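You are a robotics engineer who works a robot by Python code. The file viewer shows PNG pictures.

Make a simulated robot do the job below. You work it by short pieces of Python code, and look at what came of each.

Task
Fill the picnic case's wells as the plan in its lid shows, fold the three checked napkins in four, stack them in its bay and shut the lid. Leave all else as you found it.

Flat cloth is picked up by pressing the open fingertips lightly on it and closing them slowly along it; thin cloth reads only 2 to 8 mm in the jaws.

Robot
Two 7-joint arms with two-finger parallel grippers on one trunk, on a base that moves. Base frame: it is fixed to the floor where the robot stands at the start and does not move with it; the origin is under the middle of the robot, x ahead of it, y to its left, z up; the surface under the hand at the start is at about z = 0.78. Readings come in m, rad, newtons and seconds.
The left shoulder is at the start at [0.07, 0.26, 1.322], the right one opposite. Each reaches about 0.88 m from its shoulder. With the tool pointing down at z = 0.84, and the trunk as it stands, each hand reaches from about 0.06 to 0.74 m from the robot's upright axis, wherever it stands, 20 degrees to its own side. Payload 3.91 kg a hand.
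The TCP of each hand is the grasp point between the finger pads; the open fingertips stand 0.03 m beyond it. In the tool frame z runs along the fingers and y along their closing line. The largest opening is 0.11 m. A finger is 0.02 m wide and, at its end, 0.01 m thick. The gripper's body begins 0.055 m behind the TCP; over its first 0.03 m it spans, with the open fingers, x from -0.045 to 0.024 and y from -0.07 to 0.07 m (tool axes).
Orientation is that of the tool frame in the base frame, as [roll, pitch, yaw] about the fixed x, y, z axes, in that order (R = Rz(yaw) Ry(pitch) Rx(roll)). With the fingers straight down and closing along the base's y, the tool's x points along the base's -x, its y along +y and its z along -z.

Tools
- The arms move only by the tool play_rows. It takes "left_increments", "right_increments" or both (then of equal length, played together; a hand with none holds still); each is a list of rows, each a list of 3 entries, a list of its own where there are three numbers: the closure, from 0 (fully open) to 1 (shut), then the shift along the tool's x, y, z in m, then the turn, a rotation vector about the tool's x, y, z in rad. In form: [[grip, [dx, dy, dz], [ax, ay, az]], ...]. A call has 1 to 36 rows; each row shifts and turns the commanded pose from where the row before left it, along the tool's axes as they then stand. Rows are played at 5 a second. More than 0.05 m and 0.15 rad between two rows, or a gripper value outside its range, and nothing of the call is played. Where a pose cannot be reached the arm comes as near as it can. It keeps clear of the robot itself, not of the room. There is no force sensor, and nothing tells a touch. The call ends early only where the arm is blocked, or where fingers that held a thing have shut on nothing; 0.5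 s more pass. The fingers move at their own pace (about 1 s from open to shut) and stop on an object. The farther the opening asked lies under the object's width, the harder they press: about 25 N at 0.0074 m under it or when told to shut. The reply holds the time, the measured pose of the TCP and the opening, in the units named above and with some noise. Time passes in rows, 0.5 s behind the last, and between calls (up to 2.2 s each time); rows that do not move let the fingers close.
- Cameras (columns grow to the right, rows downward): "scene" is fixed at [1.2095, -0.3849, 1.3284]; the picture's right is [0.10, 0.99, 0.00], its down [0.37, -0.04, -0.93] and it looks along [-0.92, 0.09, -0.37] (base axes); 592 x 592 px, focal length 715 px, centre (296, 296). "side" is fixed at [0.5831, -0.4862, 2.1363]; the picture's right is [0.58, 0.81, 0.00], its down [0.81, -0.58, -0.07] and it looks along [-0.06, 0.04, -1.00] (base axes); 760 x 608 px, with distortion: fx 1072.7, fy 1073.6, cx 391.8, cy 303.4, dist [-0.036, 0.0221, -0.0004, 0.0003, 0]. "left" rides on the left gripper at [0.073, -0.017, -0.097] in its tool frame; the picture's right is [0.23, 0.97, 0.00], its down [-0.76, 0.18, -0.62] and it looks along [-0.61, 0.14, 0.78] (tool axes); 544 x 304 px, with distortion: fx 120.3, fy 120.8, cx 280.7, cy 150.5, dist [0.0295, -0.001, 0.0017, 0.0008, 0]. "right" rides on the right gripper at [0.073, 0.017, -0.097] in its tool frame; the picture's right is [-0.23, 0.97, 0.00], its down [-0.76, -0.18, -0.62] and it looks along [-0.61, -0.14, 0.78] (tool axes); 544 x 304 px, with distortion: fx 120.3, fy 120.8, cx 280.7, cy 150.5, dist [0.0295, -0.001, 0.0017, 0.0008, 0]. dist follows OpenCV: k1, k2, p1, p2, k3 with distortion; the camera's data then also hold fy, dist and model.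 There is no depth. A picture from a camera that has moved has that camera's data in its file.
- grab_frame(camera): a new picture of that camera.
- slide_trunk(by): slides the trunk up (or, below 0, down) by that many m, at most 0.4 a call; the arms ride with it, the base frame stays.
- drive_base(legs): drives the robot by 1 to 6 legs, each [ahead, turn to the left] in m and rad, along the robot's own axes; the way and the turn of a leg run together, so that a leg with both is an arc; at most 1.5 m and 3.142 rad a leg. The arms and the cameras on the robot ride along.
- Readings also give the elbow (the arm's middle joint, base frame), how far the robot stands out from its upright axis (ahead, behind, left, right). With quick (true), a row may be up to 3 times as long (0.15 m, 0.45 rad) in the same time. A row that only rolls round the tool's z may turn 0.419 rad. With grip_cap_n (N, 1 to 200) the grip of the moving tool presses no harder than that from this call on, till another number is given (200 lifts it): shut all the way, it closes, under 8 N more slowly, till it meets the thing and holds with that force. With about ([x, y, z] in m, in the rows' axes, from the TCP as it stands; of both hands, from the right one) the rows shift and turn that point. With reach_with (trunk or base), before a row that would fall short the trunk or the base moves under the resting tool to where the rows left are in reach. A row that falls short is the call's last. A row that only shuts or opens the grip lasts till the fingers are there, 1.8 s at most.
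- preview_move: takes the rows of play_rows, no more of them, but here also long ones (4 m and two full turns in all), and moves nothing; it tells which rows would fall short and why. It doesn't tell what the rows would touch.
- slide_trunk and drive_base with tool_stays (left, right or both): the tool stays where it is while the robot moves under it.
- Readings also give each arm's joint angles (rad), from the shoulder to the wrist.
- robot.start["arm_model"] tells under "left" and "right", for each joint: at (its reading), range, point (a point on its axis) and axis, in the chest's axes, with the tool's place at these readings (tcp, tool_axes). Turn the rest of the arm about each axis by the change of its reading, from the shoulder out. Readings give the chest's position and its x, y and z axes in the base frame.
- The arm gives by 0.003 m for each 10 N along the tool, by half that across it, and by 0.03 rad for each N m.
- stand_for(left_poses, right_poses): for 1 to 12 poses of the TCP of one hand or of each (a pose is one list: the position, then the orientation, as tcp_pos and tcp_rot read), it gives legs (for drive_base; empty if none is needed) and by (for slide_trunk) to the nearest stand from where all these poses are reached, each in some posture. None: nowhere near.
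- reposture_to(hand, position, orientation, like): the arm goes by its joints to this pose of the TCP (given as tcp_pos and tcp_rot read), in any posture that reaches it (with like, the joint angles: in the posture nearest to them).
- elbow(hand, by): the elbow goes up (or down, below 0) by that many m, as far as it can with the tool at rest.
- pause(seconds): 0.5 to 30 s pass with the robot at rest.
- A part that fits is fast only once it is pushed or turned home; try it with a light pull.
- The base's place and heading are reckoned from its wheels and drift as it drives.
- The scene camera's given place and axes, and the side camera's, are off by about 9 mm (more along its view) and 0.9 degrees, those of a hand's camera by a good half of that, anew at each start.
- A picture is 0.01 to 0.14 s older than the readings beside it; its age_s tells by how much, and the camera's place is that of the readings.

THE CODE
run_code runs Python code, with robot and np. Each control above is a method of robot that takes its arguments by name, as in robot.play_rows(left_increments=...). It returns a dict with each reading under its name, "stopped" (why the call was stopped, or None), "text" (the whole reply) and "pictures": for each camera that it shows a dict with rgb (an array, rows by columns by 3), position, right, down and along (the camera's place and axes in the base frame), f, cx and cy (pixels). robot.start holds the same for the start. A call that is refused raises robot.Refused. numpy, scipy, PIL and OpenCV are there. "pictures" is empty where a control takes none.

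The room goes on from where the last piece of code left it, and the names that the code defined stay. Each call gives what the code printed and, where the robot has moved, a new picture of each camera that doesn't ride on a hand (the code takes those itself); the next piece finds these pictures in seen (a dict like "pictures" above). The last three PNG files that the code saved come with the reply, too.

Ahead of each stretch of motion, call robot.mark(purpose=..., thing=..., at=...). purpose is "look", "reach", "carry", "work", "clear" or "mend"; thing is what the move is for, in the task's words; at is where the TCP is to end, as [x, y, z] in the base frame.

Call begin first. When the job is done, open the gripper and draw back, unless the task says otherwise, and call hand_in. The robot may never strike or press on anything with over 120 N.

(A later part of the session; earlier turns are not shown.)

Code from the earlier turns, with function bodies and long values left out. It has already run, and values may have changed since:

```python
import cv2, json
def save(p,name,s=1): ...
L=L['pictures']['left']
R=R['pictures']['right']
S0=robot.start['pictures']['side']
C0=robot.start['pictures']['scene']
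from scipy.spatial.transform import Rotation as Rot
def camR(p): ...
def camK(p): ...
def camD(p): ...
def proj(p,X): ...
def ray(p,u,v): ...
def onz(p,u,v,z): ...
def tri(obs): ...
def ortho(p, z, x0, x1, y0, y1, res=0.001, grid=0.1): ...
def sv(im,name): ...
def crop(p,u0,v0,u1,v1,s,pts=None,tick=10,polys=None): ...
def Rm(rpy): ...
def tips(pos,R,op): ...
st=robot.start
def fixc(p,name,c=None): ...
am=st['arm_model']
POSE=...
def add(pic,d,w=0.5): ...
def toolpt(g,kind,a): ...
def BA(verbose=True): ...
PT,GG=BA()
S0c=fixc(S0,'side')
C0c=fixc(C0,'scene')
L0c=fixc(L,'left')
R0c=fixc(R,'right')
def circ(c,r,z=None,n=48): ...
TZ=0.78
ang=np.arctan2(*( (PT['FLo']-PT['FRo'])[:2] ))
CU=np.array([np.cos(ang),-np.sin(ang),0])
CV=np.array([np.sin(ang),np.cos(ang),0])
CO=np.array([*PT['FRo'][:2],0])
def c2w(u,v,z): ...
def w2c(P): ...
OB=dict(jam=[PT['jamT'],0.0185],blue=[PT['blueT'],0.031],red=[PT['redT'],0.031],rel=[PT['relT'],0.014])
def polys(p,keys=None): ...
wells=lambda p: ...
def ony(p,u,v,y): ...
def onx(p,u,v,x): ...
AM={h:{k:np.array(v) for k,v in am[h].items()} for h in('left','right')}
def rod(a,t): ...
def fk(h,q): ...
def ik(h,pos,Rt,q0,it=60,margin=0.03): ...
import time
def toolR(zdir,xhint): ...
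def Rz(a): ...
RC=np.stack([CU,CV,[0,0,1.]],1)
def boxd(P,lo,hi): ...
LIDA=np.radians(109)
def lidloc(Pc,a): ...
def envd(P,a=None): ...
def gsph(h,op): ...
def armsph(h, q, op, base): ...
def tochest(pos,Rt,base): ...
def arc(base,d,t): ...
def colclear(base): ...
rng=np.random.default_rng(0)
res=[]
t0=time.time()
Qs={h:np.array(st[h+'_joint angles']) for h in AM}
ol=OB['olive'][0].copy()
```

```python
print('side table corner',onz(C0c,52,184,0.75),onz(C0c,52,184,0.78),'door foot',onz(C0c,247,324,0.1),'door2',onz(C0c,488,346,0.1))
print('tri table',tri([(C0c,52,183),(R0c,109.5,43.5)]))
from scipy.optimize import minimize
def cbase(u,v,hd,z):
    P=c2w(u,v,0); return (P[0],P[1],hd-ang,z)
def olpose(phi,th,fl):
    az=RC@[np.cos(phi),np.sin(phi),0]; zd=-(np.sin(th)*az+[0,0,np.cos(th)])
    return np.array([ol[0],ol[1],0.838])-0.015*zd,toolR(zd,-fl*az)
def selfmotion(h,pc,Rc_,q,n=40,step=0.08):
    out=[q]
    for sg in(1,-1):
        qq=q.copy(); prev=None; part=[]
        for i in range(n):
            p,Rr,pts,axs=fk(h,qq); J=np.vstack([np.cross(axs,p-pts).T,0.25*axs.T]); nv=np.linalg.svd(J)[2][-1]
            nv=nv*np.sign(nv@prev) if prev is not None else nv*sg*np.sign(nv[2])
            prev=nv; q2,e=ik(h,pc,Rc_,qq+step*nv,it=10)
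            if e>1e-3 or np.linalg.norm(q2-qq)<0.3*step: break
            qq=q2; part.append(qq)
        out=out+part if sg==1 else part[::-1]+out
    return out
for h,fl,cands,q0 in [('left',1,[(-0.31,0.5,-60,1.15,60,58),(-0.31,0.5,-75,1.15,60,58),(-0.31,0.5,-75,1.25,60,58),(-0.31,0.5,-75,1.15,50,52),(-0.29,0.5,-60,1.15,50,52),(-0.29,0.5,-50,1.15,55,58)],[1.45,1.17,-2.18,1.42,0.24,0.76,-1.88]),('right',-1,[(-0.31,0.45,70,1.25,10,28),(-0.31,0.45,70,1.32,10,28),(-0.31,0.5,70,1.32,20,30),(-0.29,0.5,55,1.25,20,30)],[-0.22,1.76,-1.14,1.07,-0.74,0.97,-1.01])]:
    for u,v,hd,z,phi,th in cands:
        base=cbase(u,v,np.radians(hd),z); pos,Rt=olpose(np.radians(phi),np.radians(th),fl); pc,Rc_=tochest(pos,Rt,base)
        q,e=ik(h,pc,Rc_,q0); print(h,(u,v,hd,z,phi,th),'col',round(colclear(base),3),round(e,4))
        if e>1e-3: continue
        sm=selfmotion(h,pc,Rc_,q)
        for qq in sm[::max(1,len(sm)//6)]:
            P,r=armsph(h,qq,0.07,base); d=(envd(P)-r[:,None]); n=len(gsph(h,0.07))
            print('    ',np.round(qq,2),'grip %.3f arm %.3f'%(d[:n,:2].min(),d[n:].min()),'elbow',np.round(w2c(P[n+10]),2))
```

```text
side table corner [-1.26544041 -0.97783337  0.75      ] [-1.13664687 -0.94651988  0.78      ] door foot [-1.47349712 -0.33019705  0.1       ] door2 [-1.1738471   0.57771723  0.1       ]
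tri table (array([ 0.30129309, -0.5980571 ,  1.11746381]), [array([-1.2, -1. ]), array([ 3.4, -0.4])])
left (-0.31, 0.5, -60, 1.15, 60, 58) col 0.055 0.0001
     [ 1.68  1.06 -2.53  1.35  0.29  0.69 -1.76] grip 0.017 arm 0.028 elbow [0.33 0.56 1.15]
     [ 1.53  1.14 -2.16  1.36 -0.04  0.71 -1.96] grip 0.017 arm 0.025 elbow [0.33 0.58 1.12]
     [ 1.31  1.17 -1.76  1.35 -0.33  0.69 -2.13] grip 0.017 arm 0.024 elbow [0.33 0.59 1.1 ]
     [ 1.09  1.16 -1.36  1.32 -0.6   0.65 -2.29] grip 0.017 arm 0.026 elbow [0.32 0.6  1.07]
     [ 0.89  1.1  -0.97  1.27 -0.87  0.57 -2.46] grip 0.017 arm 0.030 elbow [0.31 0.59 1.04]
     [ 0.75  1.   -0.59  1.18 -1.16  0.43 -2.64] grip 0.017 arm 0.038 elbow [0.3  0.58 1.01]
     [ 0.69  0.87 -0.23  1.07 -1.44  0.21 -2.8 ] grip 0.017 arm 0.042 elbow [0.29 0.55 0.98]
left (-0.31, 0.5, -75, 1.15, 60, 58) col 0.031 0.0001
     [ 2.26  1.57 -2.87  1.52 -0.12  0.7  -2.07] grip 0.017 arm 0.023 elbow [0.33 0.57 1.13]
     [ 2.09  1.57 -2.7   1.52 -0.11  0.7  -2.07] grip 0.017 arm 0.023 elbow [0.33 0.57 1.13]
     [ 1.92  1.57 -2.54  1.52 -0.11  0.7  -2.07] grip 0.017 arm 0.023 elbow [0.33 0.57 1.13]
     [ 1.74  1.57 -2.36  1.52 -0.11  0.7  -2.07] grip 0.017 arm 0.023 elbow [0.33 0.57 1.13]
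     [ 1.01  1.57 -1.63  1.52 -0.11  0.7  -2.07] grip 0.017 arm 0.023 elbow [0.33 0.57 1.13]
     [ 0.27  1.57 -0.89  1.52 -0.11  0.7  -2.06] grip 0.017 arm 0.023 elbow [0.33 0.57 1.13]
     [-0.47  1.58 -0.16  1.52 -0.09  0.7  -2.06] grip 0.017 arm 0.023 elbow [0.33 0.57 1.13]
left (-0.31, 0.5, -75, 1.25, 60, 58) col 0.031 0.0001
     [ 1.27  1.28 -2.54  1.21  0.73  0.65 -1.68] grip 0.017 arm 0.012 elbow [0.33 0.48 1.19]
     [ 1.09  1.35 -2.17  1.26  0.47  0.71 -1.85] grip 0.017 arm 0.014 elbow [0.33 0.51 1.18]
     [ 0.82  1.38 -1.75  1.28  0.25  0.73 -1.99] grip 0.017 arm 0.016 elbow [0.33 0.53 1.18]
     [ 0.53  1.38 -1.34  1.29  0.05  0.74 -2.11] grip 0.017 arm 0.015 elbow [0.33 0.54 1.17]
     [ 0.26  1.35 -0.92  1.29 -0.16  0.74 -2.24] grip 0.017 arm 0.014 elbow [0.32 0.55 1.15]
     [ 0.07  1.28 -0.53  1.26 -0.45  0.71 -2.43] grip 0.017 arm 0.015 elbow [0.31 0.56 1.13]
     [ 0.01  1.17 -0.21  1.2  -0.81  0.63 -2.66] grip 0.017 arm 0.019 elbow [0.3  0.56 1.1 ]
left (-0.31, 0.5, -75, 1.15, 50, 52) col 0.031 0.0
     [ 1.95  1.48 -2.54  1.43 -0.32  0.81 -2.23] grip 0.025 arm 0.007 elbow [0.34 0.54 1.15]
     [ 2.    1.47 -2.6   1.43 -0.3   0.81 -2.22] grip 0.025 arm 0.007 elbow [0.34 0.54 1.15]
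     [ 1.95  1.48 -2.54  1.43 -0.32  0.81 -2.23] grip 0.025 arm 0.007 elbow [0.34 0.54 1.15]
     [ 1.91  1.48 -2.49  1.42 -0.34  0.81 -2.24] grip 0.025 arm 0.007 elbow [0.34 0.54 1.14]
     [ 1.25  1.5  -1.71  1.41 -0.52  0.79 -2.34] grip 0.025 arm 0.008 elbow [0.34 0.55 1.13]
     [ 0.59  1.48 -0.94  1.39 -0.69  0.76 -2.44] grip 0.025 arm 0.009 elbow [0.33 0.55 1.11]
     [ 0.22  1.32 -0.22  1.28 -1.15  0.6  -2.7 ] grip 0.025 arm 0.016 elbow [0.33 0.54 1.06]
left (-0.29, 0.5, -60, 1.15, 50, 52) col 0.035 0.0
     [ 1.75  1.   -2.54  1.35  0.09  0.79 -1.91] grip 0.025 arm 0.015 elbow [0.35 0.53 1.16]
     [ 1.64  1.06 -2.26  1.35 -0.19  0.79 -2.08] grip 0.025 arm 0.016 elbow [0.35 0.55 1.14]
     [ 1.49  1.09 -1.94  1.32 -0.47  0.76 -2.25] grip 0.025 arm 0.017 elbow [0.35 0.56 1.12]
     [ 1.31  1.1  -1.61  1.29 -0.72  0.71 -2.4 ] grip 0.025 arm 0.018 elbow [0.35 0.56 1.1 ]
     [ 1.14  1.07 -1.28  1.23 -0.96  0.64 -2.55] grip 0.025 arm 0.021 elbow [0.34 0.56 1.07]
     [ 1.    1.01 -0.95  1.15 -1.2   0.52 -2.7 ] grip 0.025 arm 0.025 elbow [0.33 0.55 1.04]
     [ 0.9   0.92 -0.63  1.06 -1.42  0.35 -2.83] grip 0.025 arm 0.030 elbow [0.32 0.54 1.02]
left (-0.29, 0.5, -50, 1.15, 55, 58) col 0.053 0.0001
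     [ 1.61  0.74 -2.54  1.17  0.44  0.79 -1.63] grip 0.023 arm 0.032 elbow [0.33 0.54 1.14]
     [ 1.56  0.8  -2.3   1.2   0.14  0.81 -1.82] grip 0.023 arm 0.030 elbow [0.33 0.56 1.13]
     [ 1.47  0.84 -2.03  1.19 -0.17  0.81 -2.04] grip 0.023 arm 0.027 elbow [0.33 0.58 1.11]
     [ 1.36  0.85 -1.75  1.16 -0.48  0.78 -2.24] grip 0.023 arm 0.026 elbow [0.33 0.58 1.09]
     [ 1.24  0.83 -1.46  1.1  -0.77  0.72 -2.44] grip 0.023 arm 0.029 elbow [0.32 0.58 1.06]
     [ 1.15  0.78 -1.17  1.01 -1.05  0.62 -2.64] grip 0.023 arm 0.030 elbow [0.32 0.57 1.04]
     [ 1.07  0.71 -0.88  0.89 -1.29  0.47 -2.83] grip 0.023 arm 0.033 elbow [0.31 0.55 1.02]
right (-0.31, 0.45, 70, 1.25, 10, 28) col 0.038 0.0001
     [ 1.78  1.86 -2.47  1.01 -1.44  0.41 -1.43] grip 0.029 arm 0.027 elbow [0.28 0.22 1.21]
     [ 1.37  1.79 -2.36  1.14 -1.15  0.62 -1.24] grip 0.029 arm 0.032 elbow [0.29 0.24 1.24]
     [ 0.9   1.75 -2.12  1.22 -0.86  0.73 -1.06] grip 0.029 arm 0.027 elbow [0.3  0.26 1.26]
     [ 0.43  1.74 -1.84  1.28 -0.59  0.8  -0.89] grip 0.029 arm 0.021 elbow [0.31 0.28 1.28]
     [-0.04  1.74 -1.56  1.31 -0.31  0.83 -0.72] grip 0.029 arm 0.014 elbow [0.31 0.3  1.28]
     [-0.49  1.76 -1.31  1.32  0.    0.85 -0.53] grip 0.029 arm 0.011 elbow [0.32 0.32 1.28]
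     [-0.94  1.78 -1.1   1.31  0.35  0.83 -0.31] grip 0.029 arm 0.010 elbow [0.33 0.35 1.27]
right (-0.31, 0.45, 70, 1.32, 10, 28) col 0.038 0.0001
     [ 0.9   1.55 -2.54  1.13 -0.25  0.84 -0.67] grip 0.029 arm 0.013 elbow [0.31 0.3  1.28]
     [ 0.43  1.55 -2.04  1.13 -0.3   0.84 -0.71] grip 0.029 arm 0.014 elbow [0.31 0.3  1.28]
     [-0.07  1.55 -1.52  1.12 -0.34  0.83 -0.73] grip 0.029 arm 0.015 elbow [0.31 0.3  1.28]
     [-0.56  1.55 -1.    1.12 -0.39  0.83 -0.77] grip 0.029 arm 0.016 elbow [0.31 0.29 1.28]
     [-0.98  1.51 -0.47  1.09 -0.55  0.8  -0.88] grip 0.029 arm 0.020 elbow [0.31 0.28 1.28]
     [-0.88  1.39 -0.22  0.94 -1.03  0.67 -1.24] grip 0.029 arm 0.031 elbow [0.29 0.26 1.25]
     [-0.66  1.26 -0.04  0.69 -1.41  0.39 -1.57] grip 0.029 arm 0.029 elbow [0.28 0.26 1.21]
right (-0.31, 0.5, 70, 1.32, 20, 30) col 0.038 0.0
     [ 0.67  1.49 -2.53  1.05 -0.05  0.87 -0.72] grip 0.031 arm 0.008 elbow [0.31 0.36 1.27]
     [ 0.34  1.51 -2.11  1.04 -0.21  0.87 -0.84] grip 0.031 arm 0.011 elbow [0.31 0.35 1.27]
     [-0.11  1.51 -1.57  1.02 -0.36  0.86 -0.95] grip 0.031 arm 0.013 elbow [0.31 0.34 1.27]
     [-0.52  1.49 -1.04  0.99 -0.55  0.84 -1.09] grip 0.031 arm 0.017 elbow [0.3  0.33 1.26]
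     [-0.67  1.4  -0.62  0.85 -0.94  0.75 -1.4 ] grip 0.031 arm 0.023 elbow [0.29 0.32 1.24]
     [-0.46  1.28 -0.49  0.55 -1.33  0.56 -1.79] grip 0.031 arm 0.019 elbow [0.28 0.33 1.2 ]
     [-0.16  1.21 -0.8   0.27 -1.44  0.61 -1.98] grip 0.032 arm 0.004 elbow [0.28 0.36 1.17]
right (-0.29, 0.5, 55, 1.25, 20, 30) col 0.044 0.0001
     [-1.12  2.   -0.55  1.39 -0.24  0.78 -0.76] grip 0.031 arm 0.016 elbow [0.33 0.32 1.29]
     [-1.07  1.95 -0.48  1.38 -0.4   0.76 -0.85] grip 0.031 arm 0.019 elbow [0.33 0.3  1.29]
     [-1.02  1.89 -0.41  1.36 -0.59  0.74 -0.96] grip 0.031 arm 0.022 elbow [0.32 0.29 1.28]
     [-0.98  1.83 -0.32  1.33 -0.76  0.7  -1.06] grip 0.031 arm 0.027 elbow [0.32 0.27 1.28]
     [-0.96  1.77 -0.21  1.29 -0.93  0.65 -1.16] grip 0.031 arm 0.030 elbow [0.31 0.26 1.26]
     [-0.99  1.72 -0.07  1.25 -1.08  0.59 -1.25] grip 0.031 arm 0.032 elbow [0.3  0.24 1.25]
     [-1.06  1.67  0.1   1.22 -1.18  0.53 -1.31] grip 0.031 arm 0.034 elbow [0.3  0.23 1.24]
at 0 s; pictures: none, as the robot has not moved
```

```python
def rv(Ra,Rb): return Rot.from_matrix(Ra.T@Rb).as_rotvec()
def slerp(Ra,Rb,t): return Ra@Rot.from_rotvec(rv(Ra,Rb)*t).as_matrix()
def lerp(A,B,t): return (A[0]+(B[0]-A[0])*t,slerp(A[1],B[1],t),A[2]+(B[2]-A[2])*t)
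def W(p=None,R=None,op=None,v=0.045,w=0.13,b=0.0): return dict(p=p,R=R,op=op,v=v,w=w,b=b)
def mkpath(start,wps,n=None,acc=0.35):
    K=[(np.array(start[0],float),start[1],start[2])]
    for x in wps: K.append((K[-1][0] if x['p'] is None else np.array(x['p'],float),K[-1][1] if x['R'] is None else x['R'],K[-1][2] if x['op'] is None else x['op']))
    ln=[max(np.linalg.norm(K[i+1][0]-K[i][0]),0.2*np.linalg.norm(rv(K[i][1],K[i+1][1])),1e-6) for i in range(len(wps))]
    D=[K[0]];V=[];t0=0
    for i,x in enumerate(wps):
        last=i==len(wps)-1
        t1=1 if last else 1-min(x['b']/ln[i],0.5 if i>0 else 0.9)
        for t in np.linspace(t0,t1,25)[1:]: D.append(lerp(K[i],K[i+1],t)); V.append((x['v'],x['w']))
        t0=0
        if not last and x['b']>0:
            t0=min(x['b']/ln[i+1],0.5); A=lerp(K[i],K[i+1],t1); B=lerp(K[i+1],K[i+2],t0); y=wps[i+1]
            for t in np.linspace(0,1,17)[1:]:
                D.append(lerp(lerp(A,K[i+1],t),lerp(K[i+1],B,t),t)); V.append((x['v']*(1-t)+y['v']*t,x['w']*(1-t)+y['w']*t))
    dp=np.array([np.linalg.norm(D[i+1][0]-D[i][0]) for i in range(len(V))]); dr=np.array([np.linalg.norm(rv(D[i][1],D[i+1][1])) for i in range(len(V))]); V=np.array(V)
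    ds=np.maximum(np.maximum(dp/0.045,dr/0.13),1e-7); sp=ds/np.maximum(np.maximum(dp/V[:,0],dr/V[:,1]),1e-7)
    u=np.concatenate([[0.15],np.minimum(sp[:-1],sp[1:]),[0.1]]); u[0]=min(u[0],sp[0]); u[-1]=min(u[-1],sp[-1])
    for i in range(len(ds)): u[i+1]=min(u[i+1],np.sqrt(u[i]**2+2*acc*ds[i]))
    for i in range(len(ds))[::-1]: u[i]=min(u[i],np.sqrt(u[i+1]**2+2*acc*ds[i]))
    T=np.concatenate([[0],np.cumsum(ds/((u[:-1]+u[1:])/2))])
    N=max(1,int(np.ceil(T[-1]))); N=max(N,n or 0); out=[]
    for t in np.linspace(0,T[-1],N+1)[1:]:
        i=min(np.searchsorted(T,t,'right')-1,len(ds)-1); out.append(lerp(D[i],D[i+1],min(1,(t-T[i])/(T[i+1]-T[i]))))
    return out
def torows(start,poses):
    rows=[];p,Rr=start[0],start[1]
    for q,Q,op in poses:
        rows.append([float(np.clip(1-op/0.11,0,1)),[float(x) for x in Rr.T@(q-p)],[float(x) for x in rv(Rr,Q)]]); p,Rr=q,Q
    return rows
def simul(h,q,poses,base,show=True,skipgrip=False,extra=None):
    out=[];lo,hi=AM[h]['range'].T
    for i,(p,Rt,op) in enumerate(poses):
        pc,Rc_=tochest(p,Rt,base); q2,e=ik(h,pc,Rc_,q); dq=np.abs(q2-q).max(); q=q2
        P,r=armsph(h,q,max(op,0),base); d=envd(P)-r[:,None]; n=len(gsph(h,0.07))
        out.append((e,dq,d[:n,0].min(),d[:n,1].min(),d[:n,2].min(),d[n:].min(),min((q-lo).min(),(hi-q).min())))
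        if show and (i%3==0 or i==len(poses)-1): print(i,np.round(w2c(p),3),np.round(q,2),np.round(out[-1],3))
    o=np.array(out); print(h,'n=%d maxerr %.4f dq %.2f lid %.3f case %.3f table %.3f arm %.3f jm %.2f'%(len(o),o[:,0].max(),o[:,1].max(),*o[:,2:].min(0)))
    return q
def lean(phi,th,fl=1):
    # the wrist lies toward case azimuth phi (deg), th deg off the vertical; fl=1: camera on the upper side
    phi,th=np.radians(phi),np.radians(th); az=RC@[np.cos(phi),np.sin(phi),0]
    return toolR(-(np.sin(th)*az+[0,0,np.cos(th)]),-fl*az)
b1=arc((0,0,0,1.322),0.165,-1.29); print(b1,w2c(np.array([b1[0],b1[1],0])),np.degrees(b1[2]+ang),colclear(b1))
s0=(Rz(b1[2])@np.array([0.455,-0.043,1.187])+[b1[0],b1[1],0],Rz(b1[2])@POSE['l0'][1],0.11)
Rg=lean(55,58); zg=Rg[:,2]; gp=np.array([ol[0],ol[1],0.838])-0.015*zg
print(np.linalg.norm(rv(s0[1],Rg)))
p1=mkpath(s0,[W(c2w(0.25,0.25,1.2),slerp(s0[1],Rg,0.6),b=0.1),W(c2w(0.42,0.30,1.19),Rg,0.08)])
q=simul('left',Qs['left'],p1,b1)
b2=(*b1[:3],1.15); s1=(p1[-1][0]-[0,0,0.172],Rg,0.08)
p2=mkpath(s1,[W(gp-0.07*zg,Rg,0.07,b=0.03),W(gp,Rg,v=0.02)])
q=simul('left',q,p2,b2)
Rw=lean(90,58); wp_=np.array([*PT['wg'][:2],0.845])-0.015*Rw[:,2]
p3=mkpath((gp,Rg,0.04),[W(gp+[0,0,0.03]+0.01*CU,b=0.015),W(c2w(0.43,0.25,1.0),b=0.08),W(c2w(0.43,0.25,1.19),b=0.06),W(c2w(0.2,0.1,1.19),lean(70,58),b=0.1),W(wp_+[0,0,0.06],Rw,b=0.02),W(wp_,v=0.012)])
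q=simul('left',q,p3,b2)
print(robot.grab_frame(camera='left').keys())
```

```text
(np.float64(0.12289750821240465), np.float64(-0.09246128342299845), -1.29, 1.322) [-0.29781923  0.44854554  0.        ] -55.794397608460166 0.049900577483321884
2.103118500230908
0 [-0.067  0.055  1.187] [ 2.35 -0.16 -2.21  1.74 -0.65  0.64 -2.72] [0.    0.042 0.334 0.317 0.375 0.401 0.238]
3 [0.018 0.107 1.191] [ 2.32  0.19 -2.26  1.94 -0.61  0.57 -2.6 ] [0.    0.134 0.267 0.312 0.371 0.348 0.306]
6 [0.116 0.167 1.195] [ 2.33  0.58 -2.37  2.02 -0.59  0.6  -2.57] [0.    0.126 0.197 0.311 0.37  0.273 0.194]
9 [0.212 0.224 1.198] [ 2.39  0.9  -2.5   1.94 -0.63  0.74 -2.58] [0.    0.095 0.139 0.314 0.373 0.233 0.065]
12 [0.297 0.262 1.197] [ 2.39  1.11 -2.53  1.74 -0.7   0.89 -2.53] [0.    0.074 0.104 0.321 0.378 0.213 0.032]
15 [0.374 0.287 1.193] [ 2.32  1.23 -2.51  1.51 -0.67  1.02 -2.37] [0.    0.078 0.096 0.339 0.384 0.212 0.057]
18 [0.42 0.3  1.19] [ 2.23  1.27 -2.45  1.36 -0.61  1.08 -2.23] [0.    0.024 0.1   0.356 0.387 0.219 0.114]
left n=19 maxerr 0.0001 dq 0.13 lid 0.096 case 0.311 table 0.370 arm 0.211 jm 0.03
0 [0.418 0.296 1.004] [ 2.18  1.28 -2.43  1.37 -0.57  1.06 -2.21] [0.    0.05  0.021 0.197 0.201 0.101 0.133]
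3 [0.397 0.261 0.897] [ 1.77  1.21 -2.31  1.37 -0.21  0.94 -2.11] [0.    0.153 0.04  0.121 0.094 0.055 0.261]
6 [0.367 0.218 0.852] [ 1.59  1.12 -2.23  1.38 -0.08  0.82 -2.05] [0.    0.04  0.026 0.083 0.049 0.031 0.335]
7 [0.361 0.209 0.846] [ 1.57  1.1  -2.22  1.38 -0.06  0.8  -2.04] [0.    0.023 0.023 0.077 0.043 0.026 0.346]
left n=8 maxerr 0.0001 dq 0.16 lid 0.021 case 0.077 table 0.043 arm 0.026 jm 0.13
0 [0.366 0.209 0.86 ] [ 1.61  1.11 -2.23  1.38 -0.09  0.81 -2.04] [0.    0.038 0.024 0.094 0.056 0.025 0.34 ]
3 [0.411 0.237 0.963] [ 1.92  1.17 -2.31  1.33 -0.32  0.99 -2.07] [0.    0.121 0.032 0.176 0.16  0.064 0.255]
6 [0.43  0.25  1.093] [ 2.27  1.13 -2.42  1.25 -0.58  1.16 -2.08] [0.    0.106 0.031 0.284 0.29  0.149 0.148]
9 [0.381 0.218 1.19 ] [ 2.44  1.1  -2.29  1.39 -0.7   1.03 -1.87] [0.    0.167 0.097 0.348 0.387 0.193 0.279]
12 [0.27  0.145 1.189] [ 2.35  1.09 -2.07  1.81 -0.58  0.54 -1.44] [0.    0.153 0.105 0.327 0.386 0.166 0.496]
15 [0.179 0.089 1.12 ] [ 2.2   0.94 -2.05  2.1  -0.46 -0.01 -1.17] [0.    0.192 0.086 0.258 0.317 0.125 0.418]
18 [0.136 0.066 0.997] [ 1.91  0.79 -2.11  2.2  -0.3  -0.53 -1.17] [0.    0.163 0.075 0.134 0.193 0.084 0.311]
21 [0.109 0.052 0.899] [ 1.62  0.66 -2.13  2.14 -0.09 -0.81 -1.32] [0.    0.068 0.075 0.037 0.096 0.021 0.371]
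24 [0.109 0.051 0.863] [ 1.52  0.66 -2.14  2.09  0.04 -0.81 -1.46] [ 0.     0.045  0.064  0.001  0.06  -0.007  0.425]
25 [0.109 0.051 0.853] [ 1.49  0.66 -2.15  2.07  0.08 -0.8  -1.49] [ 0.     0.036  0.06  -0.009  0.05  -0.016  0.42 ]
left n=26 maxerr 0.0001 dq 0.19 lid 0.024 case -0.009 table 0.050 arm -0.016 jm 0.12
dict_keys(['stopped', 'text', 'taken', 'pictures'])
at 0 s; pictures: none, as the robot has not moved
```

```python
for z in (1.25,1.32,1.40):
  for phi in (90,105):
    base=(*b1[:3],z); Rw=lean(phi,58); wp_=np.array([*PT['wg'][:2],0.845])-0.015*Rw[:,2]
    pc,Rc_=tochest(wp_,Rw,base); q,e=ik('left',pc,Rc_,[1.49,0.66,-2.15,2.07,0.08,-0.8,-1.49]); print(z,phi,round(e,4))
    sm=selfmotion('left',pc,Rc_,q)
    for qq in sm[::max(1,len(sm)//5)]:
        P,r=armsph('left',qq,0.05,base); d=(envd(P)-r[:,None]); n=len(gsph(h,0.07))
        print('    ',np.round(qq,2),np.round(d[n:].min(0),3),'elbow',np.round(w2c(P[n+10]),2))
s00=(POSE['l0'][0],POSE['l0'][1],0.11)
B=Rz(b1[2]); back=lambda ps:[(B.T@(p-[b1[0],b1[1],0]),B.T@Q,o) for p,Q,o in ps]
r=robot.preview_move(left_increments=torows(s00,back(p1))); print(r)
```

```text
1.25 90 0.0
     [ 1.43  0.44 -2.54  1.84  0.54 -0.75 -1.55] [0.042 0.06  0.119] elbow [0.27 0.34 1.18]
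     [ 1.18  0.63 -2.06  1.85  0.3  -0.69 -1.78] [-0.003  0.06   0.119] elbow [0.29 0.41 1.11]
     [ 0.83  0.69 -1.53  1.86  0.05 -0.67 -2.01] [0.015 0.06  0.119] elbow [0.27 0.47 1.04]
     [ 0.5   0.6  -1.    1.86 -0.2  -0.68 -2.23] [0.042 0.06  0.119] elbow [0.21 0.5  0.97]
     [ 0.24  0.37 -0.5   1.85 -0.48 -0.73 -2.5 ] [0.068 0.043 0.069] elbow [0.12 0.51 0.91]
     [ 0.12  0.04 -0.05  1.83 -0.77 -0.83 -2.8 ] [0.075 0.016 0.039] elbow [0.01 0.48 0.88]
1.25 105 0.0
     [ 1.43  0.35 -2.53  1.88  0.49 -1.09 -1.34] [0.065 0.06  0.119] elbow [0.25 0.31 1.17]
     [ 1.17  0.53 -2.13  1.88  0.45 -1.03 -1.72] [-0.003  0.06   0.119] elbow [0.27 0.38 1.1 ]
     [ 0.86  0.6  -1.68  1.88  0.37 -0.98 -2.03] [0.005 0.058 0.117] elbow [0.25 0.44 1.03]
     [ 0.55  0.55 -1.23  1.89  0.26 -0.95 -2.32] [0.055 0.047 0.106] elbow [0.2  0.48 0.97]
     [ 0.27  0.38 -0.79  1.89  0.12 -0.92 -2.63] [0.102 0.034 0.07 ] elbow [0.12 0.51 0.91]
     [ 0.08  0.11 -0.4   1.89 -0.04 -0.92 -2.97] [0.141 0.015 0.036] elbow [0.01 0.5  0.88]
1.32 90 0.0001
     [ 1.27  0.39 -2.53  1.63  0.62 -0.67 -1.57] [0.059 0.06  0.119] elbow [0.25 0.33 1.19]
     [ 1.04  0.56 -2.08  1.65  0.41 -0.58 -1.84] [0.029 0.06  0.119] elbow [0.26 0.4  1.14]
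     [ 0.76  0.62 -1.61  1.66  0.2  -0.53 -2.08] [0.039 0.06  0.119] elbow [0.24 0.46 1.08]
     [ 0.48  0.57 -1.14  1.66 -0.01 -0.52 -2.32] [0.065 0.06  0.119] elbow [0.2  0.5  1.03]
     [ 0.25  0.41 -0.68  1.66 -0.24 -0.54 -2.58] [0.081 0.06  0.119] elbow [0.13 0.52 0.98]
     [ 0.11  0.16 -0.26  1.64 -0.49 -0.61 -2.88] [0.087 0.057 0.111] elbow [0.04 0.51 0.95]
1.32 105 0.0002
     [ 1.25  0.31 -2.53  1.67  0.6  -1.   -1.41] [0.08  0.06  0.119] elbow [0.23 0.31 1.18]
     [ 1.05  0.46 -2.18  1.67  0.57 -0.91 -1.75] [0.035 0.06  0.119] elbow [0.24 0.37 1.13]
     [ 0.81  0.53 -1.78  1.68  0.49 -0.84 -2.03] [0.03  0.06  0.119] elbow [0.23 0.43 1.08]
     [ 0.55  0.52 -1.38  1.68  0.39 -0.77 -2.29] [0.07  0.059 0.118] elbow [0.19 0.47 1.03]
     [ 0.31  0.42 -0.98  1.69  0.26 -0.73 -2.56] [0.113 0.054 0.113] elbow [0.14 0.51 0.99]
     [ 0.13  0.24 -0.61  1.69  0.1  -0.7  -2.84] [0.142 0.051 0.11 ] elbow [0.06 0.52 0.95]
1.4 90 0.0
     [ 1.08  0.31 -2.54  1.32  0.65 -0.56 -1.51] [0.072 0.06  0.119] elbow [0.21 0.34 1.2 ]
     [ 0.89  0.45 -2.09  1.35  0.49 -0.43 -1.82] [0.074 0.06  0.119] elbow [0.22 0.4  1.17]
     [ 0.66  0.51 -1.62  1.37  0.29 -0.34 -2.12] [0.076 0.06  0.119] elbow [0.2  0.45 1.13]
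     [ 0.43  0.46 -1.16  1.38  0.08 -0.3  -2.41] [0.092 0.06  0.119] elbow [0.16 0.49 1.09]
     [ 0.23  0.33 -0.7   1.37 -0.16 -0.31 -2.71] [0.096 0.06  0.119] elbow [0.1  0.51 1.05]
1.4 105 0.0
     [ 1.07  0.24 -2.53  1.37  0.61 -0.88 -1.36] [0.108 0.06  0.119] elbow [0.19 0.32 1.2 ]
     [ 0.9   0.37 -2.17  1.37  0.6  -0.76 -1.71] [0.084 0.06  0.119] elbow [0.2  0.38 1.16]
     [ 0.69  0.43 -1.77  1.38  0.53 -0.64 -2.01] [0.079 0.06  0.119] elbow [0.19 0.43 1.12]
     [ 0.47  0.42 -1.37  1.39  0.42 -0.55 -2.3 ] [0.112 0.06  0.119] elbow [0.15 0.47 1.08]
     [ 0.27  0.33 -0.97  1.4   0.28 -0.48 -2.58] [0.142 0.06  0.119] elbow [0.1  0.5  1.05]
     [ 0.12  0.17 -0.59  1.41  0.1  -0.44 -2.88] [0.142 0.06  0.119] elbow [0.03 0.51 1.03]
{'stopped': None, 'text': 'every row is in reach', 'every row is in reach': '', 'pictures': {}}
at 0 s; pictures: scene, side
```

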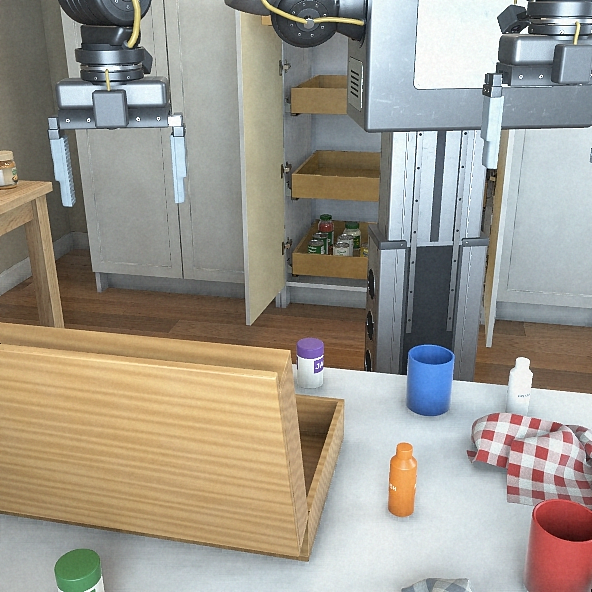

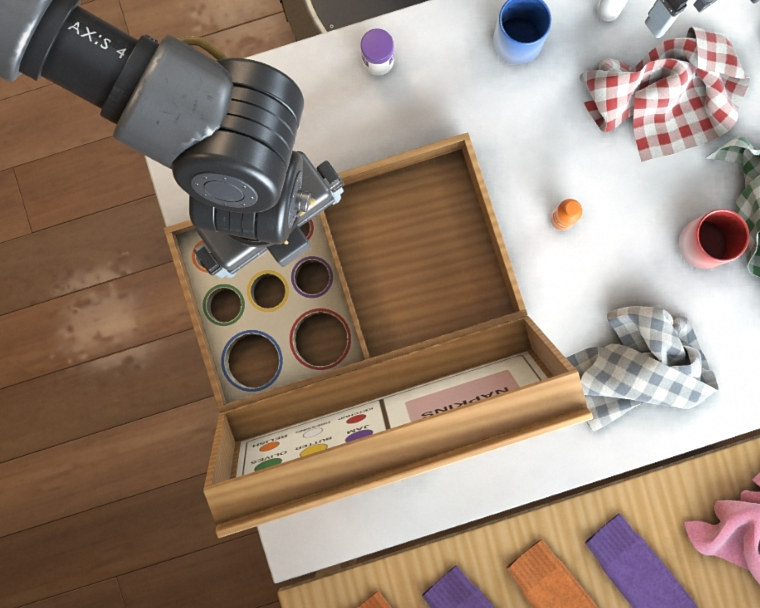

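```python
X=onz(R0c,109.5,43.5,0.75); print('other table corner',X); assert np.hypot(*X[:2])>0.95
RD=dict(robot.start); CMD={}
def upd(r):
    global RD
    for k,v in r.items():
        if k not in('pictures',): RD[k]=v
    if r.get('stopped'): print('STOPPED',r['stopped'])
    return r
def meas(h): return (np.array(RD[h+'_tcp_pos']),Rm(RD[h+'_tcp_rot']),RD[h+'_opening'])
def basenow():
    c=RD['chest position']; a=RD['chest axes'][0]; return (c[0],c[1],np.arctan2(a[1],a[0]),c[2])
def grab(n): return fixc(robot.grab_frame(camera=n)['pictures'][n],n)
robot.mark(purpose='reach',thing='olives',at=[float(x) for x in gp])
r=upd(robot.drive_base(legs=[[0.08,-0.625]])); print(r['text'])
R1=grab('right'); L1=grab('left'); save(R1,'a.png',2.5); save(L1,'b.png',2.5)
```

```text
other table corner [ 0.20856737 -0.96402572  0.75      ]
time_s: 2.6
left_tcp_pos: [0.4182, -0.3303, 1.1864]
left_tcp_rot: [3.14, 0.0, 2.505]
left_opening: 0.1099
left_joint angles: [2.354, -0.206, -2.211, 1.717, -0.651, 0.651, -2.733]
left_elbow: [0.447, -0.1, 1.567]
right_tcp_pos: [0.1044, -0.6628, 1.1446]
right_tcp_rot: [3.14, -0.002, 2.504]
right_opening: 0.1099
right_joint angles: [-0.482, 2.093, 0.339, 2.042, -1.18, 0.318, 2.318]
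right_elbow: [-0.118, -0.605, 1.483]
trunk travel left (down, up): [-0.832, 0.108]
robot x, y, heading: [0.0806, -0.024, -0.635]
stands out: [0.51, 0.28, 0.33, 0.67]
chest position: [0.0781, -0.026, 1.3217]
chest axes: [[0.8043, -0.5943, -0.0004], [0.5943, 0.8043, 0.0008], [-0.0002, -0.0009, 1.0]]
at 3 s; pictures: scene, side, a.png, b.png
```

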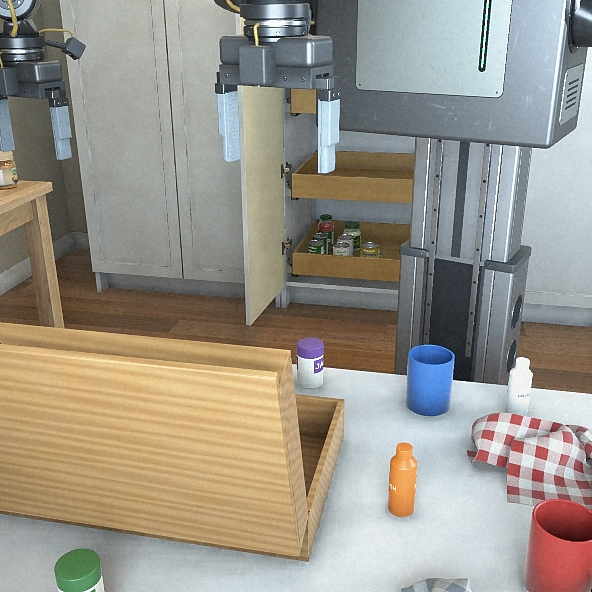

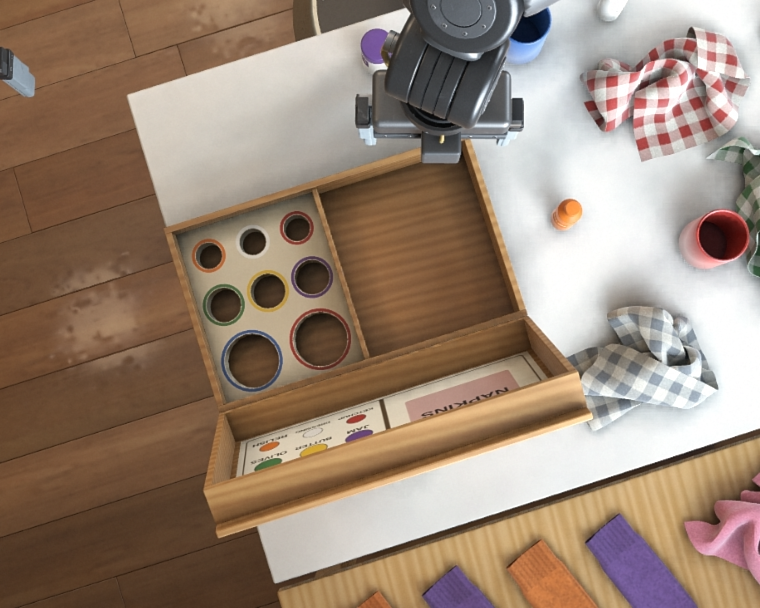

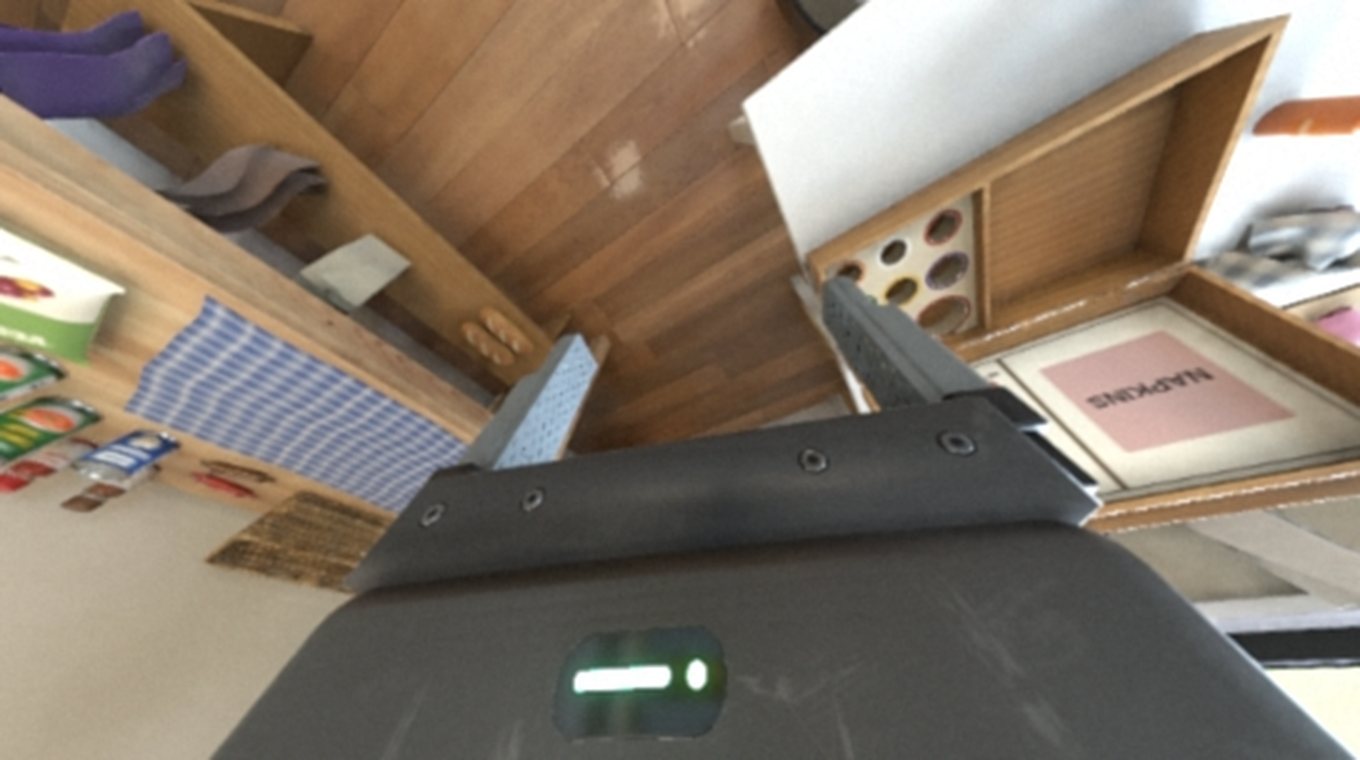

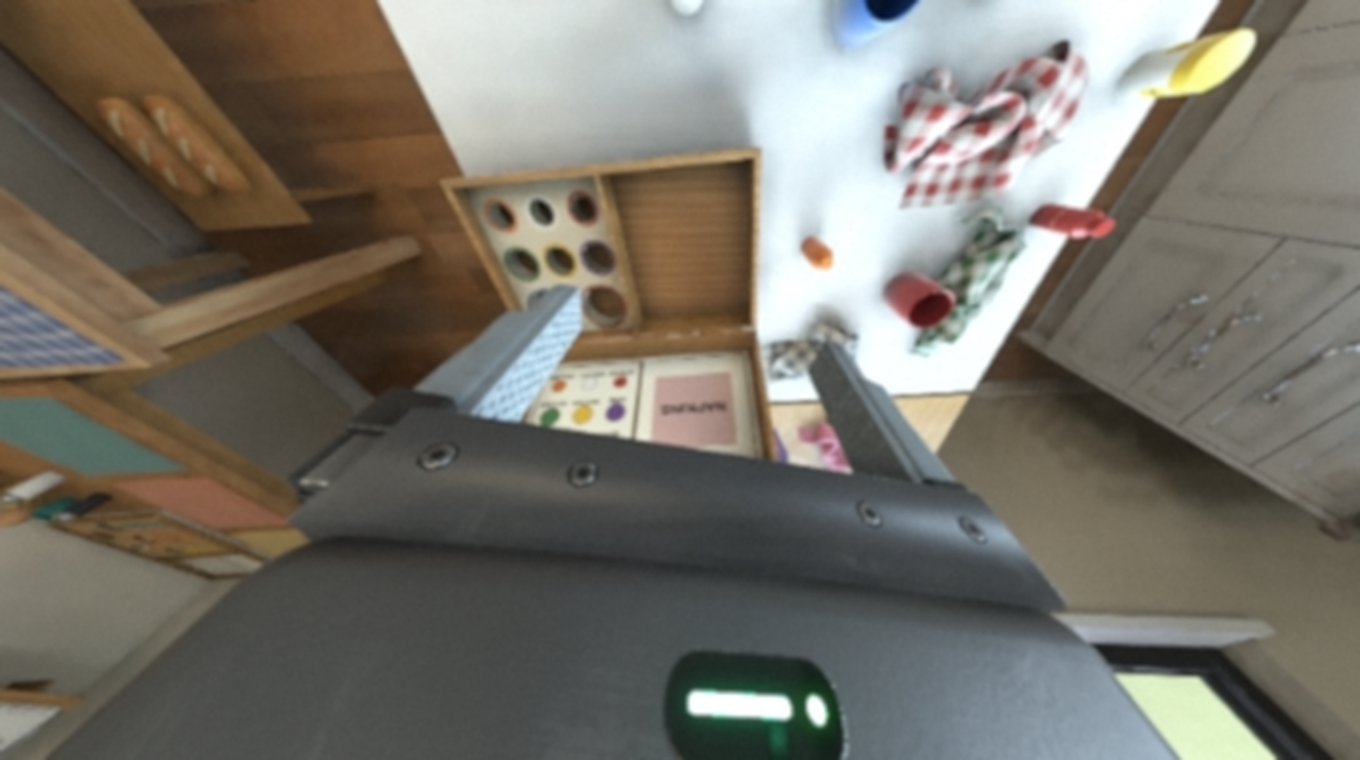

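```python
S1=fixc(seen['side'],'side'); C1=fixc(seen['scene'],'scene')
print([np.round(w2c(onz(R1,*q,0.78)),2) for q in [(2,39),(190,160)]], np.round(w2c(onz(R1,294,52,0.0)),2))
r=upd(robot.drive_base(legs=[[0.085,-0.655]])); print(r['text'])
def start(h):
    m=meas(h)
    if h in CMD: return CMD[h]
    return (m[0],m[1],m[2])
def play(left=None,right=None,quiet=False,**kw):
    P={h:list(p) for h,p in(('left',left),('right',right)) if p is not None}; n=max(len(p) for p in P.values())
    rows={}
    for h,p in P.items():
        p+=[p[-1]]*(n-len(p)); rows[h]=torows(start(h),p)
    for i in range(0,n,36):
        r=upd(robot.play_rows(**{h+'_increments':rows[h][i:i+36] for h in P},**kw))
        for h in P: CMD[h]=P[h][min(i+36,n)-1]
        if r['stopped']:
            for h in P: CMD.pop(h)
            print(r['text']); break
    for h in P:
        m=meas(h); c=P[h][-1]
        if not quiet: print(h,'at',np.round(m[0],4),'case',np.round(w2c(m[0]),4),'err mm',np.round((m[0]-c[0])*1e3,1),'rot',np.round(rv(c[1],m[1]),3),'op',m[2],'q',RD[h+'_joint angles'],'elbow',np.round(w2c(np.array(RD[h+'_elbow'])),2),'chest z',RD['chest position'][2])
    return r
def qn(h): return np.array(RD[h+'_joint angles'])
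L2=grab('left'); POSE['l2']=meas('left')[:2]; C2=grab('scene'); S2=grab('side')
if not r['stopped']:
    p1=mkpath(start('left'),[W(c2w(0.25,0.25,1.2),slerp(start('left')[1],Rg,0.6),b=0.1),W(c2w(0.44,0.30,1.19),Rg,0.08)])
    simul('left',qn('left'),p1,basenow(),show=False)
    r=play(left=p1); print(r['text'])
    L3=grab('left'); POSE['l3']=meas('left')[:2]
    save(L2,'a.png',2.5); save(L3,'b.png',2.5)
```

```text
[array([-0.58, -0.68,  0.78]), array([-0.07, -0.68,  0.78])] [-0.14  0.03  0.  ]
time_s: 4.9
left_tcp_pos: [0.2103, -0.5421, 1.187]
left_tcp_rot: [3.14, 0.0, 1.848]
left_opening: 0.1099
left_joint angles: [2.356, -0.204, -2.211, 1.719, -0.651, 0.651, -2.733]
left_elbow: [0.373, -0.379, 1.567]
right_tcp_pos: [-0.2417, -0.6134, 1.1454]
right_tcp_rot: [3.142, 0.0, 1.848]
right_opening: 0.1099
right_joint angles: [-0.48, 2.093, 0.339, 2.044, -1.18, 0.316, 2.32]
right_elbow: [-0.384, -0.433, 1.483]
trunk travel left (down, up): [-0.832, 0.108]
robot x, y, heading: [0.1231, -0.094, -1.292]
stands out: [0.51, 0.28, 0.33, 0.67]
chest position: [0.127, -0.0936, 1.3217]
chest axes: [[0.2732, -0.962, 0.0002], [0.962, 0.2732, -0.0005], [0.0004, 0.0003, 1.0]]
left n=19 maxerr 0.0001 dq 0.13 lid 0.094 case 0.311 table 0.370 arm 0.214 jm 0.03
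left at [ 0.7776 -0.4636  1.1894] case [0.4398 0.2994 1.1894] err mm [-0.3 -0.5 -0.6] rot [-0.003 -0.001 -0.002] op 0.0809 q [2.042, 1.251, -2.18, 1.223, -0.876, 1.107, -2.431] elbow [0.33 0.62 1.37] chest z 1.3216
time_s: 9.1
left_tcp_pos: [0.7776, -0.4636, 1.1894]
left_tcp_rot: [3.135, -1.011, -2.494]
left_opening: 0.0809
left_joint angles: [2.042, 1.251, -2.18, 1.223, -0.876, 1.107, -2.431]
left_elbow: [0.771, -0.124, 1.371]
right_tcp_pos: [-0.2419, -0.6142, 1.145]
right_tcp_rot: [3.142, 0.0, 1.848]
right_opening: 0.1099
right_joint angles: [-0.48, 2.091, 0.337, 2.044, -1.18, 0.316, 2.32]
right_elbow: [-0.383, -0.433, 1.483]
left joints allow a turn about the tool's z of: [0.698, -5.76]
trunk travel left (down, up): [-0.832, 0.108]
robot x, y, heading: [0.1231, -0.0939, -1.292]
stands out: [0.59, 0.28, 0.73, 0.67]
chest position: [0.1265, -0.0943, 1.3216]
chest axes: [[0.2737, -0.9618, -0.0003], [0.9618, 0.2737, 0.0], [0.0001, -0.0003, 1.0]]
at 9 s; pictures: scene, side, a.png, b.png
```

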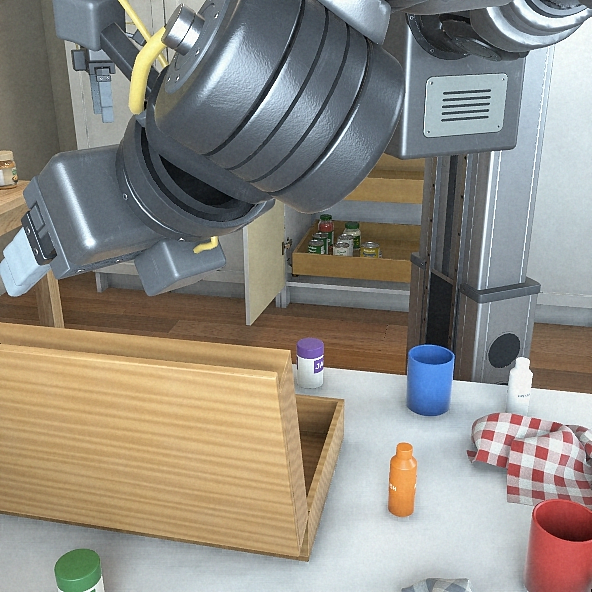

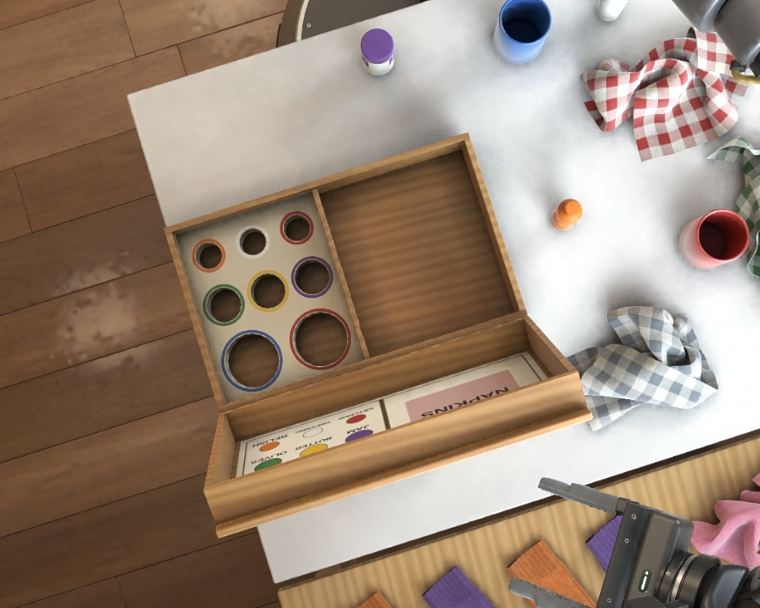

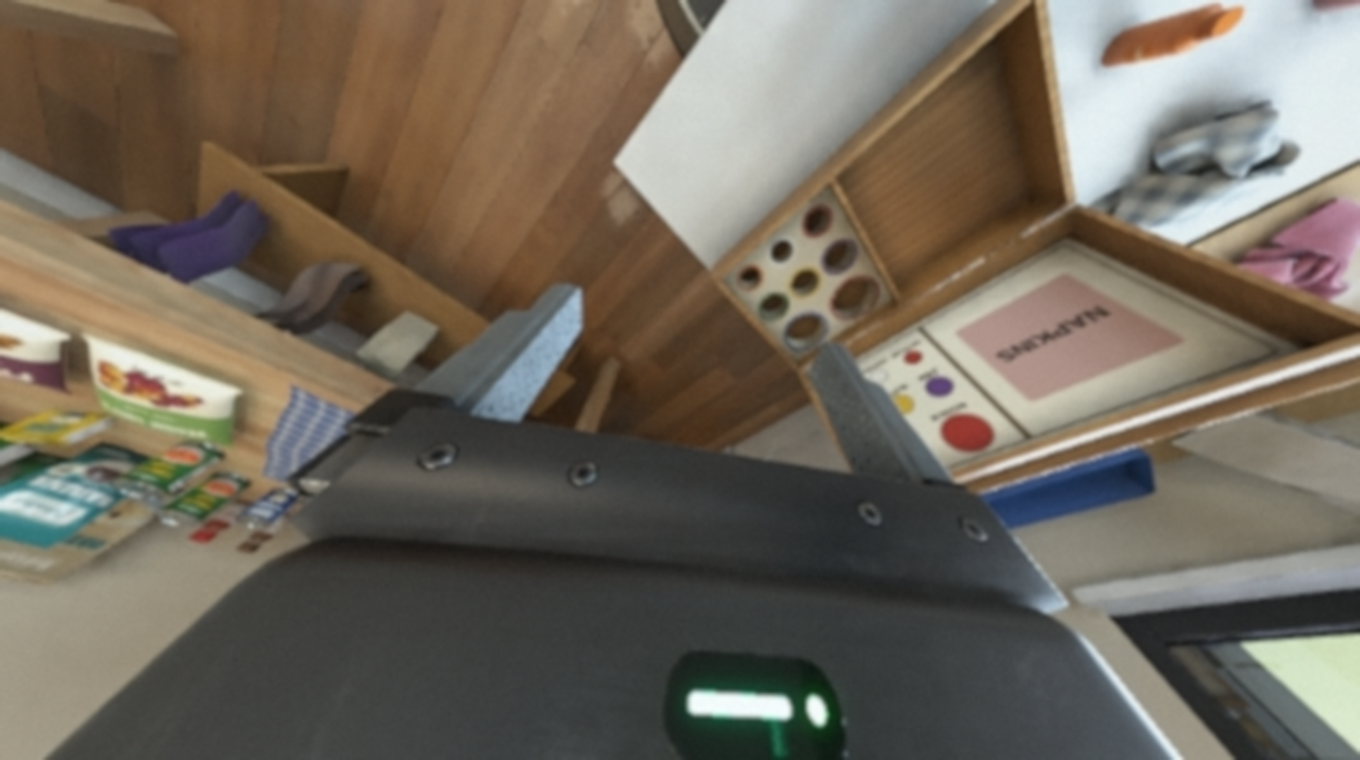

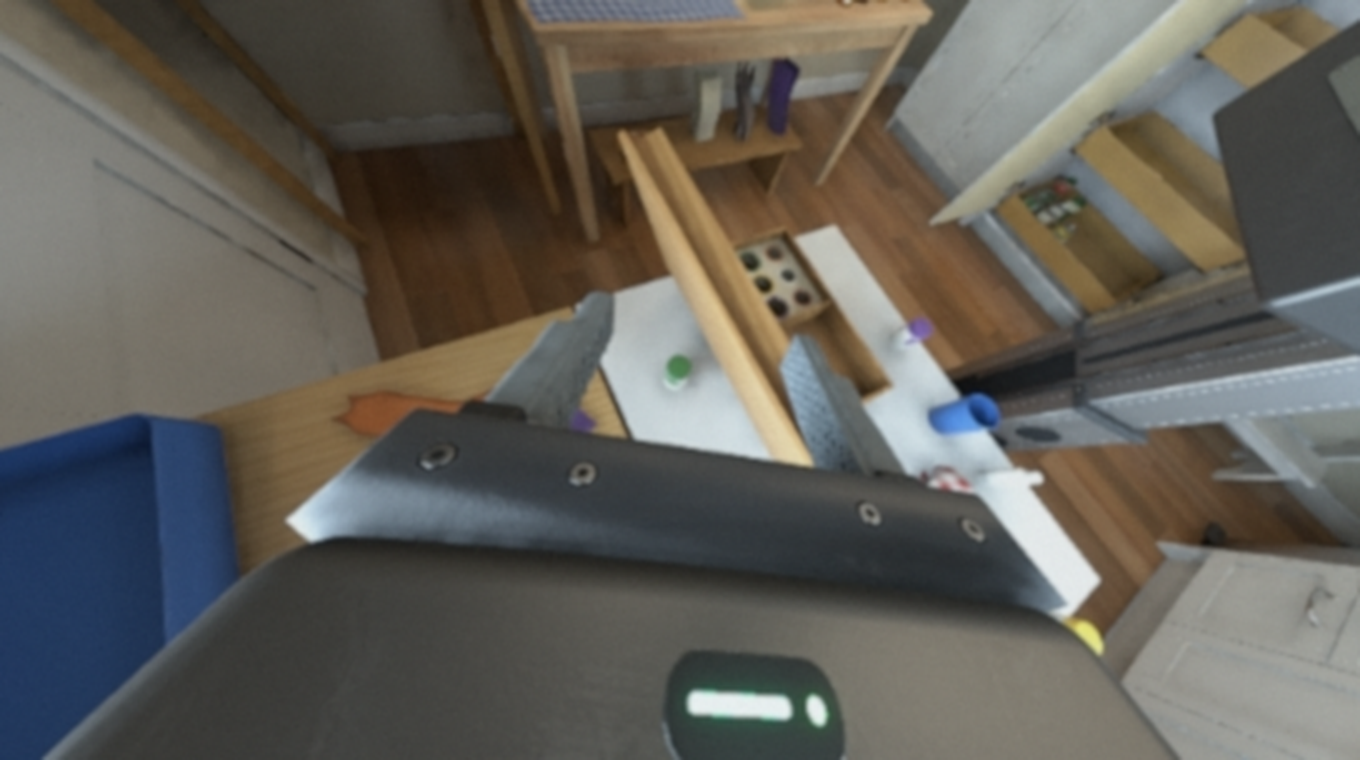

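```python
C3=fixc(seen['scene'],'scene'); S3=fixc(seen['side'],'side')
def drawarm(p,h,s=2):
    im=crop(p,0,0,p['rgb'].shape[1],p['rgb'].shape[0],s,tick=0)
    P,r=armsph(h,qn(h),RD[h+'_opening'],basenow()); uv=proj(p,P); z=(P-p['position'])@p['along']
    for a,b,c in zip(uv,r,z):
        if abs(a).max()<3000: cv2.circle(im,(int(a[0]*s),int(a[1]*s)),int(b/c*p['f']*s),(0,255,0),1)
    return im
sv(drawarm(C3,'left'),'a.png')
def tipts(h,pose=None,op=None):
    pos,Rr=(pose or meas(h))[:2]; op=RD[h+'_opening'] if op is None else op
    return np.array([pos+Rr@toolpt(GG,'tip',(a,b,c,op)) for a in(1,-1) for b in(1,-1) for c in(0,1)]+[pos+Rr@toolpt(GG,'scr',(a,b,c)) for a in(1,0) for b in(1,-1) for c in(0,1)])
sv(crop(S3,490,460,700,608,6,pts=proj(S3,tipts('left'))),'b.png')
TC=[c2w(-0.1915,-0.007,TZ),c2w(-0.1915,0.851,TZ),c2w(0.458,0.851,TZ),c2w(0.458,-0.007,TZ)]
def known(p): return proj(p,np.array([PT[k] for k in('FLo','FRo','FLi','FRi','pA','pB','dk','dj','db')]+TC))
sv(np.vstack([crop(L3,230,70,440,185,7,pts=known(L3),polys=polys(L3)+wells(L3)),crop(L2,230,55,440,165,7,pts=known(L2),polys=polys(L2)+wells(L2))]),'c.png')
```

```text
at 9 s; pictures: a.png, b.png, c.png
```

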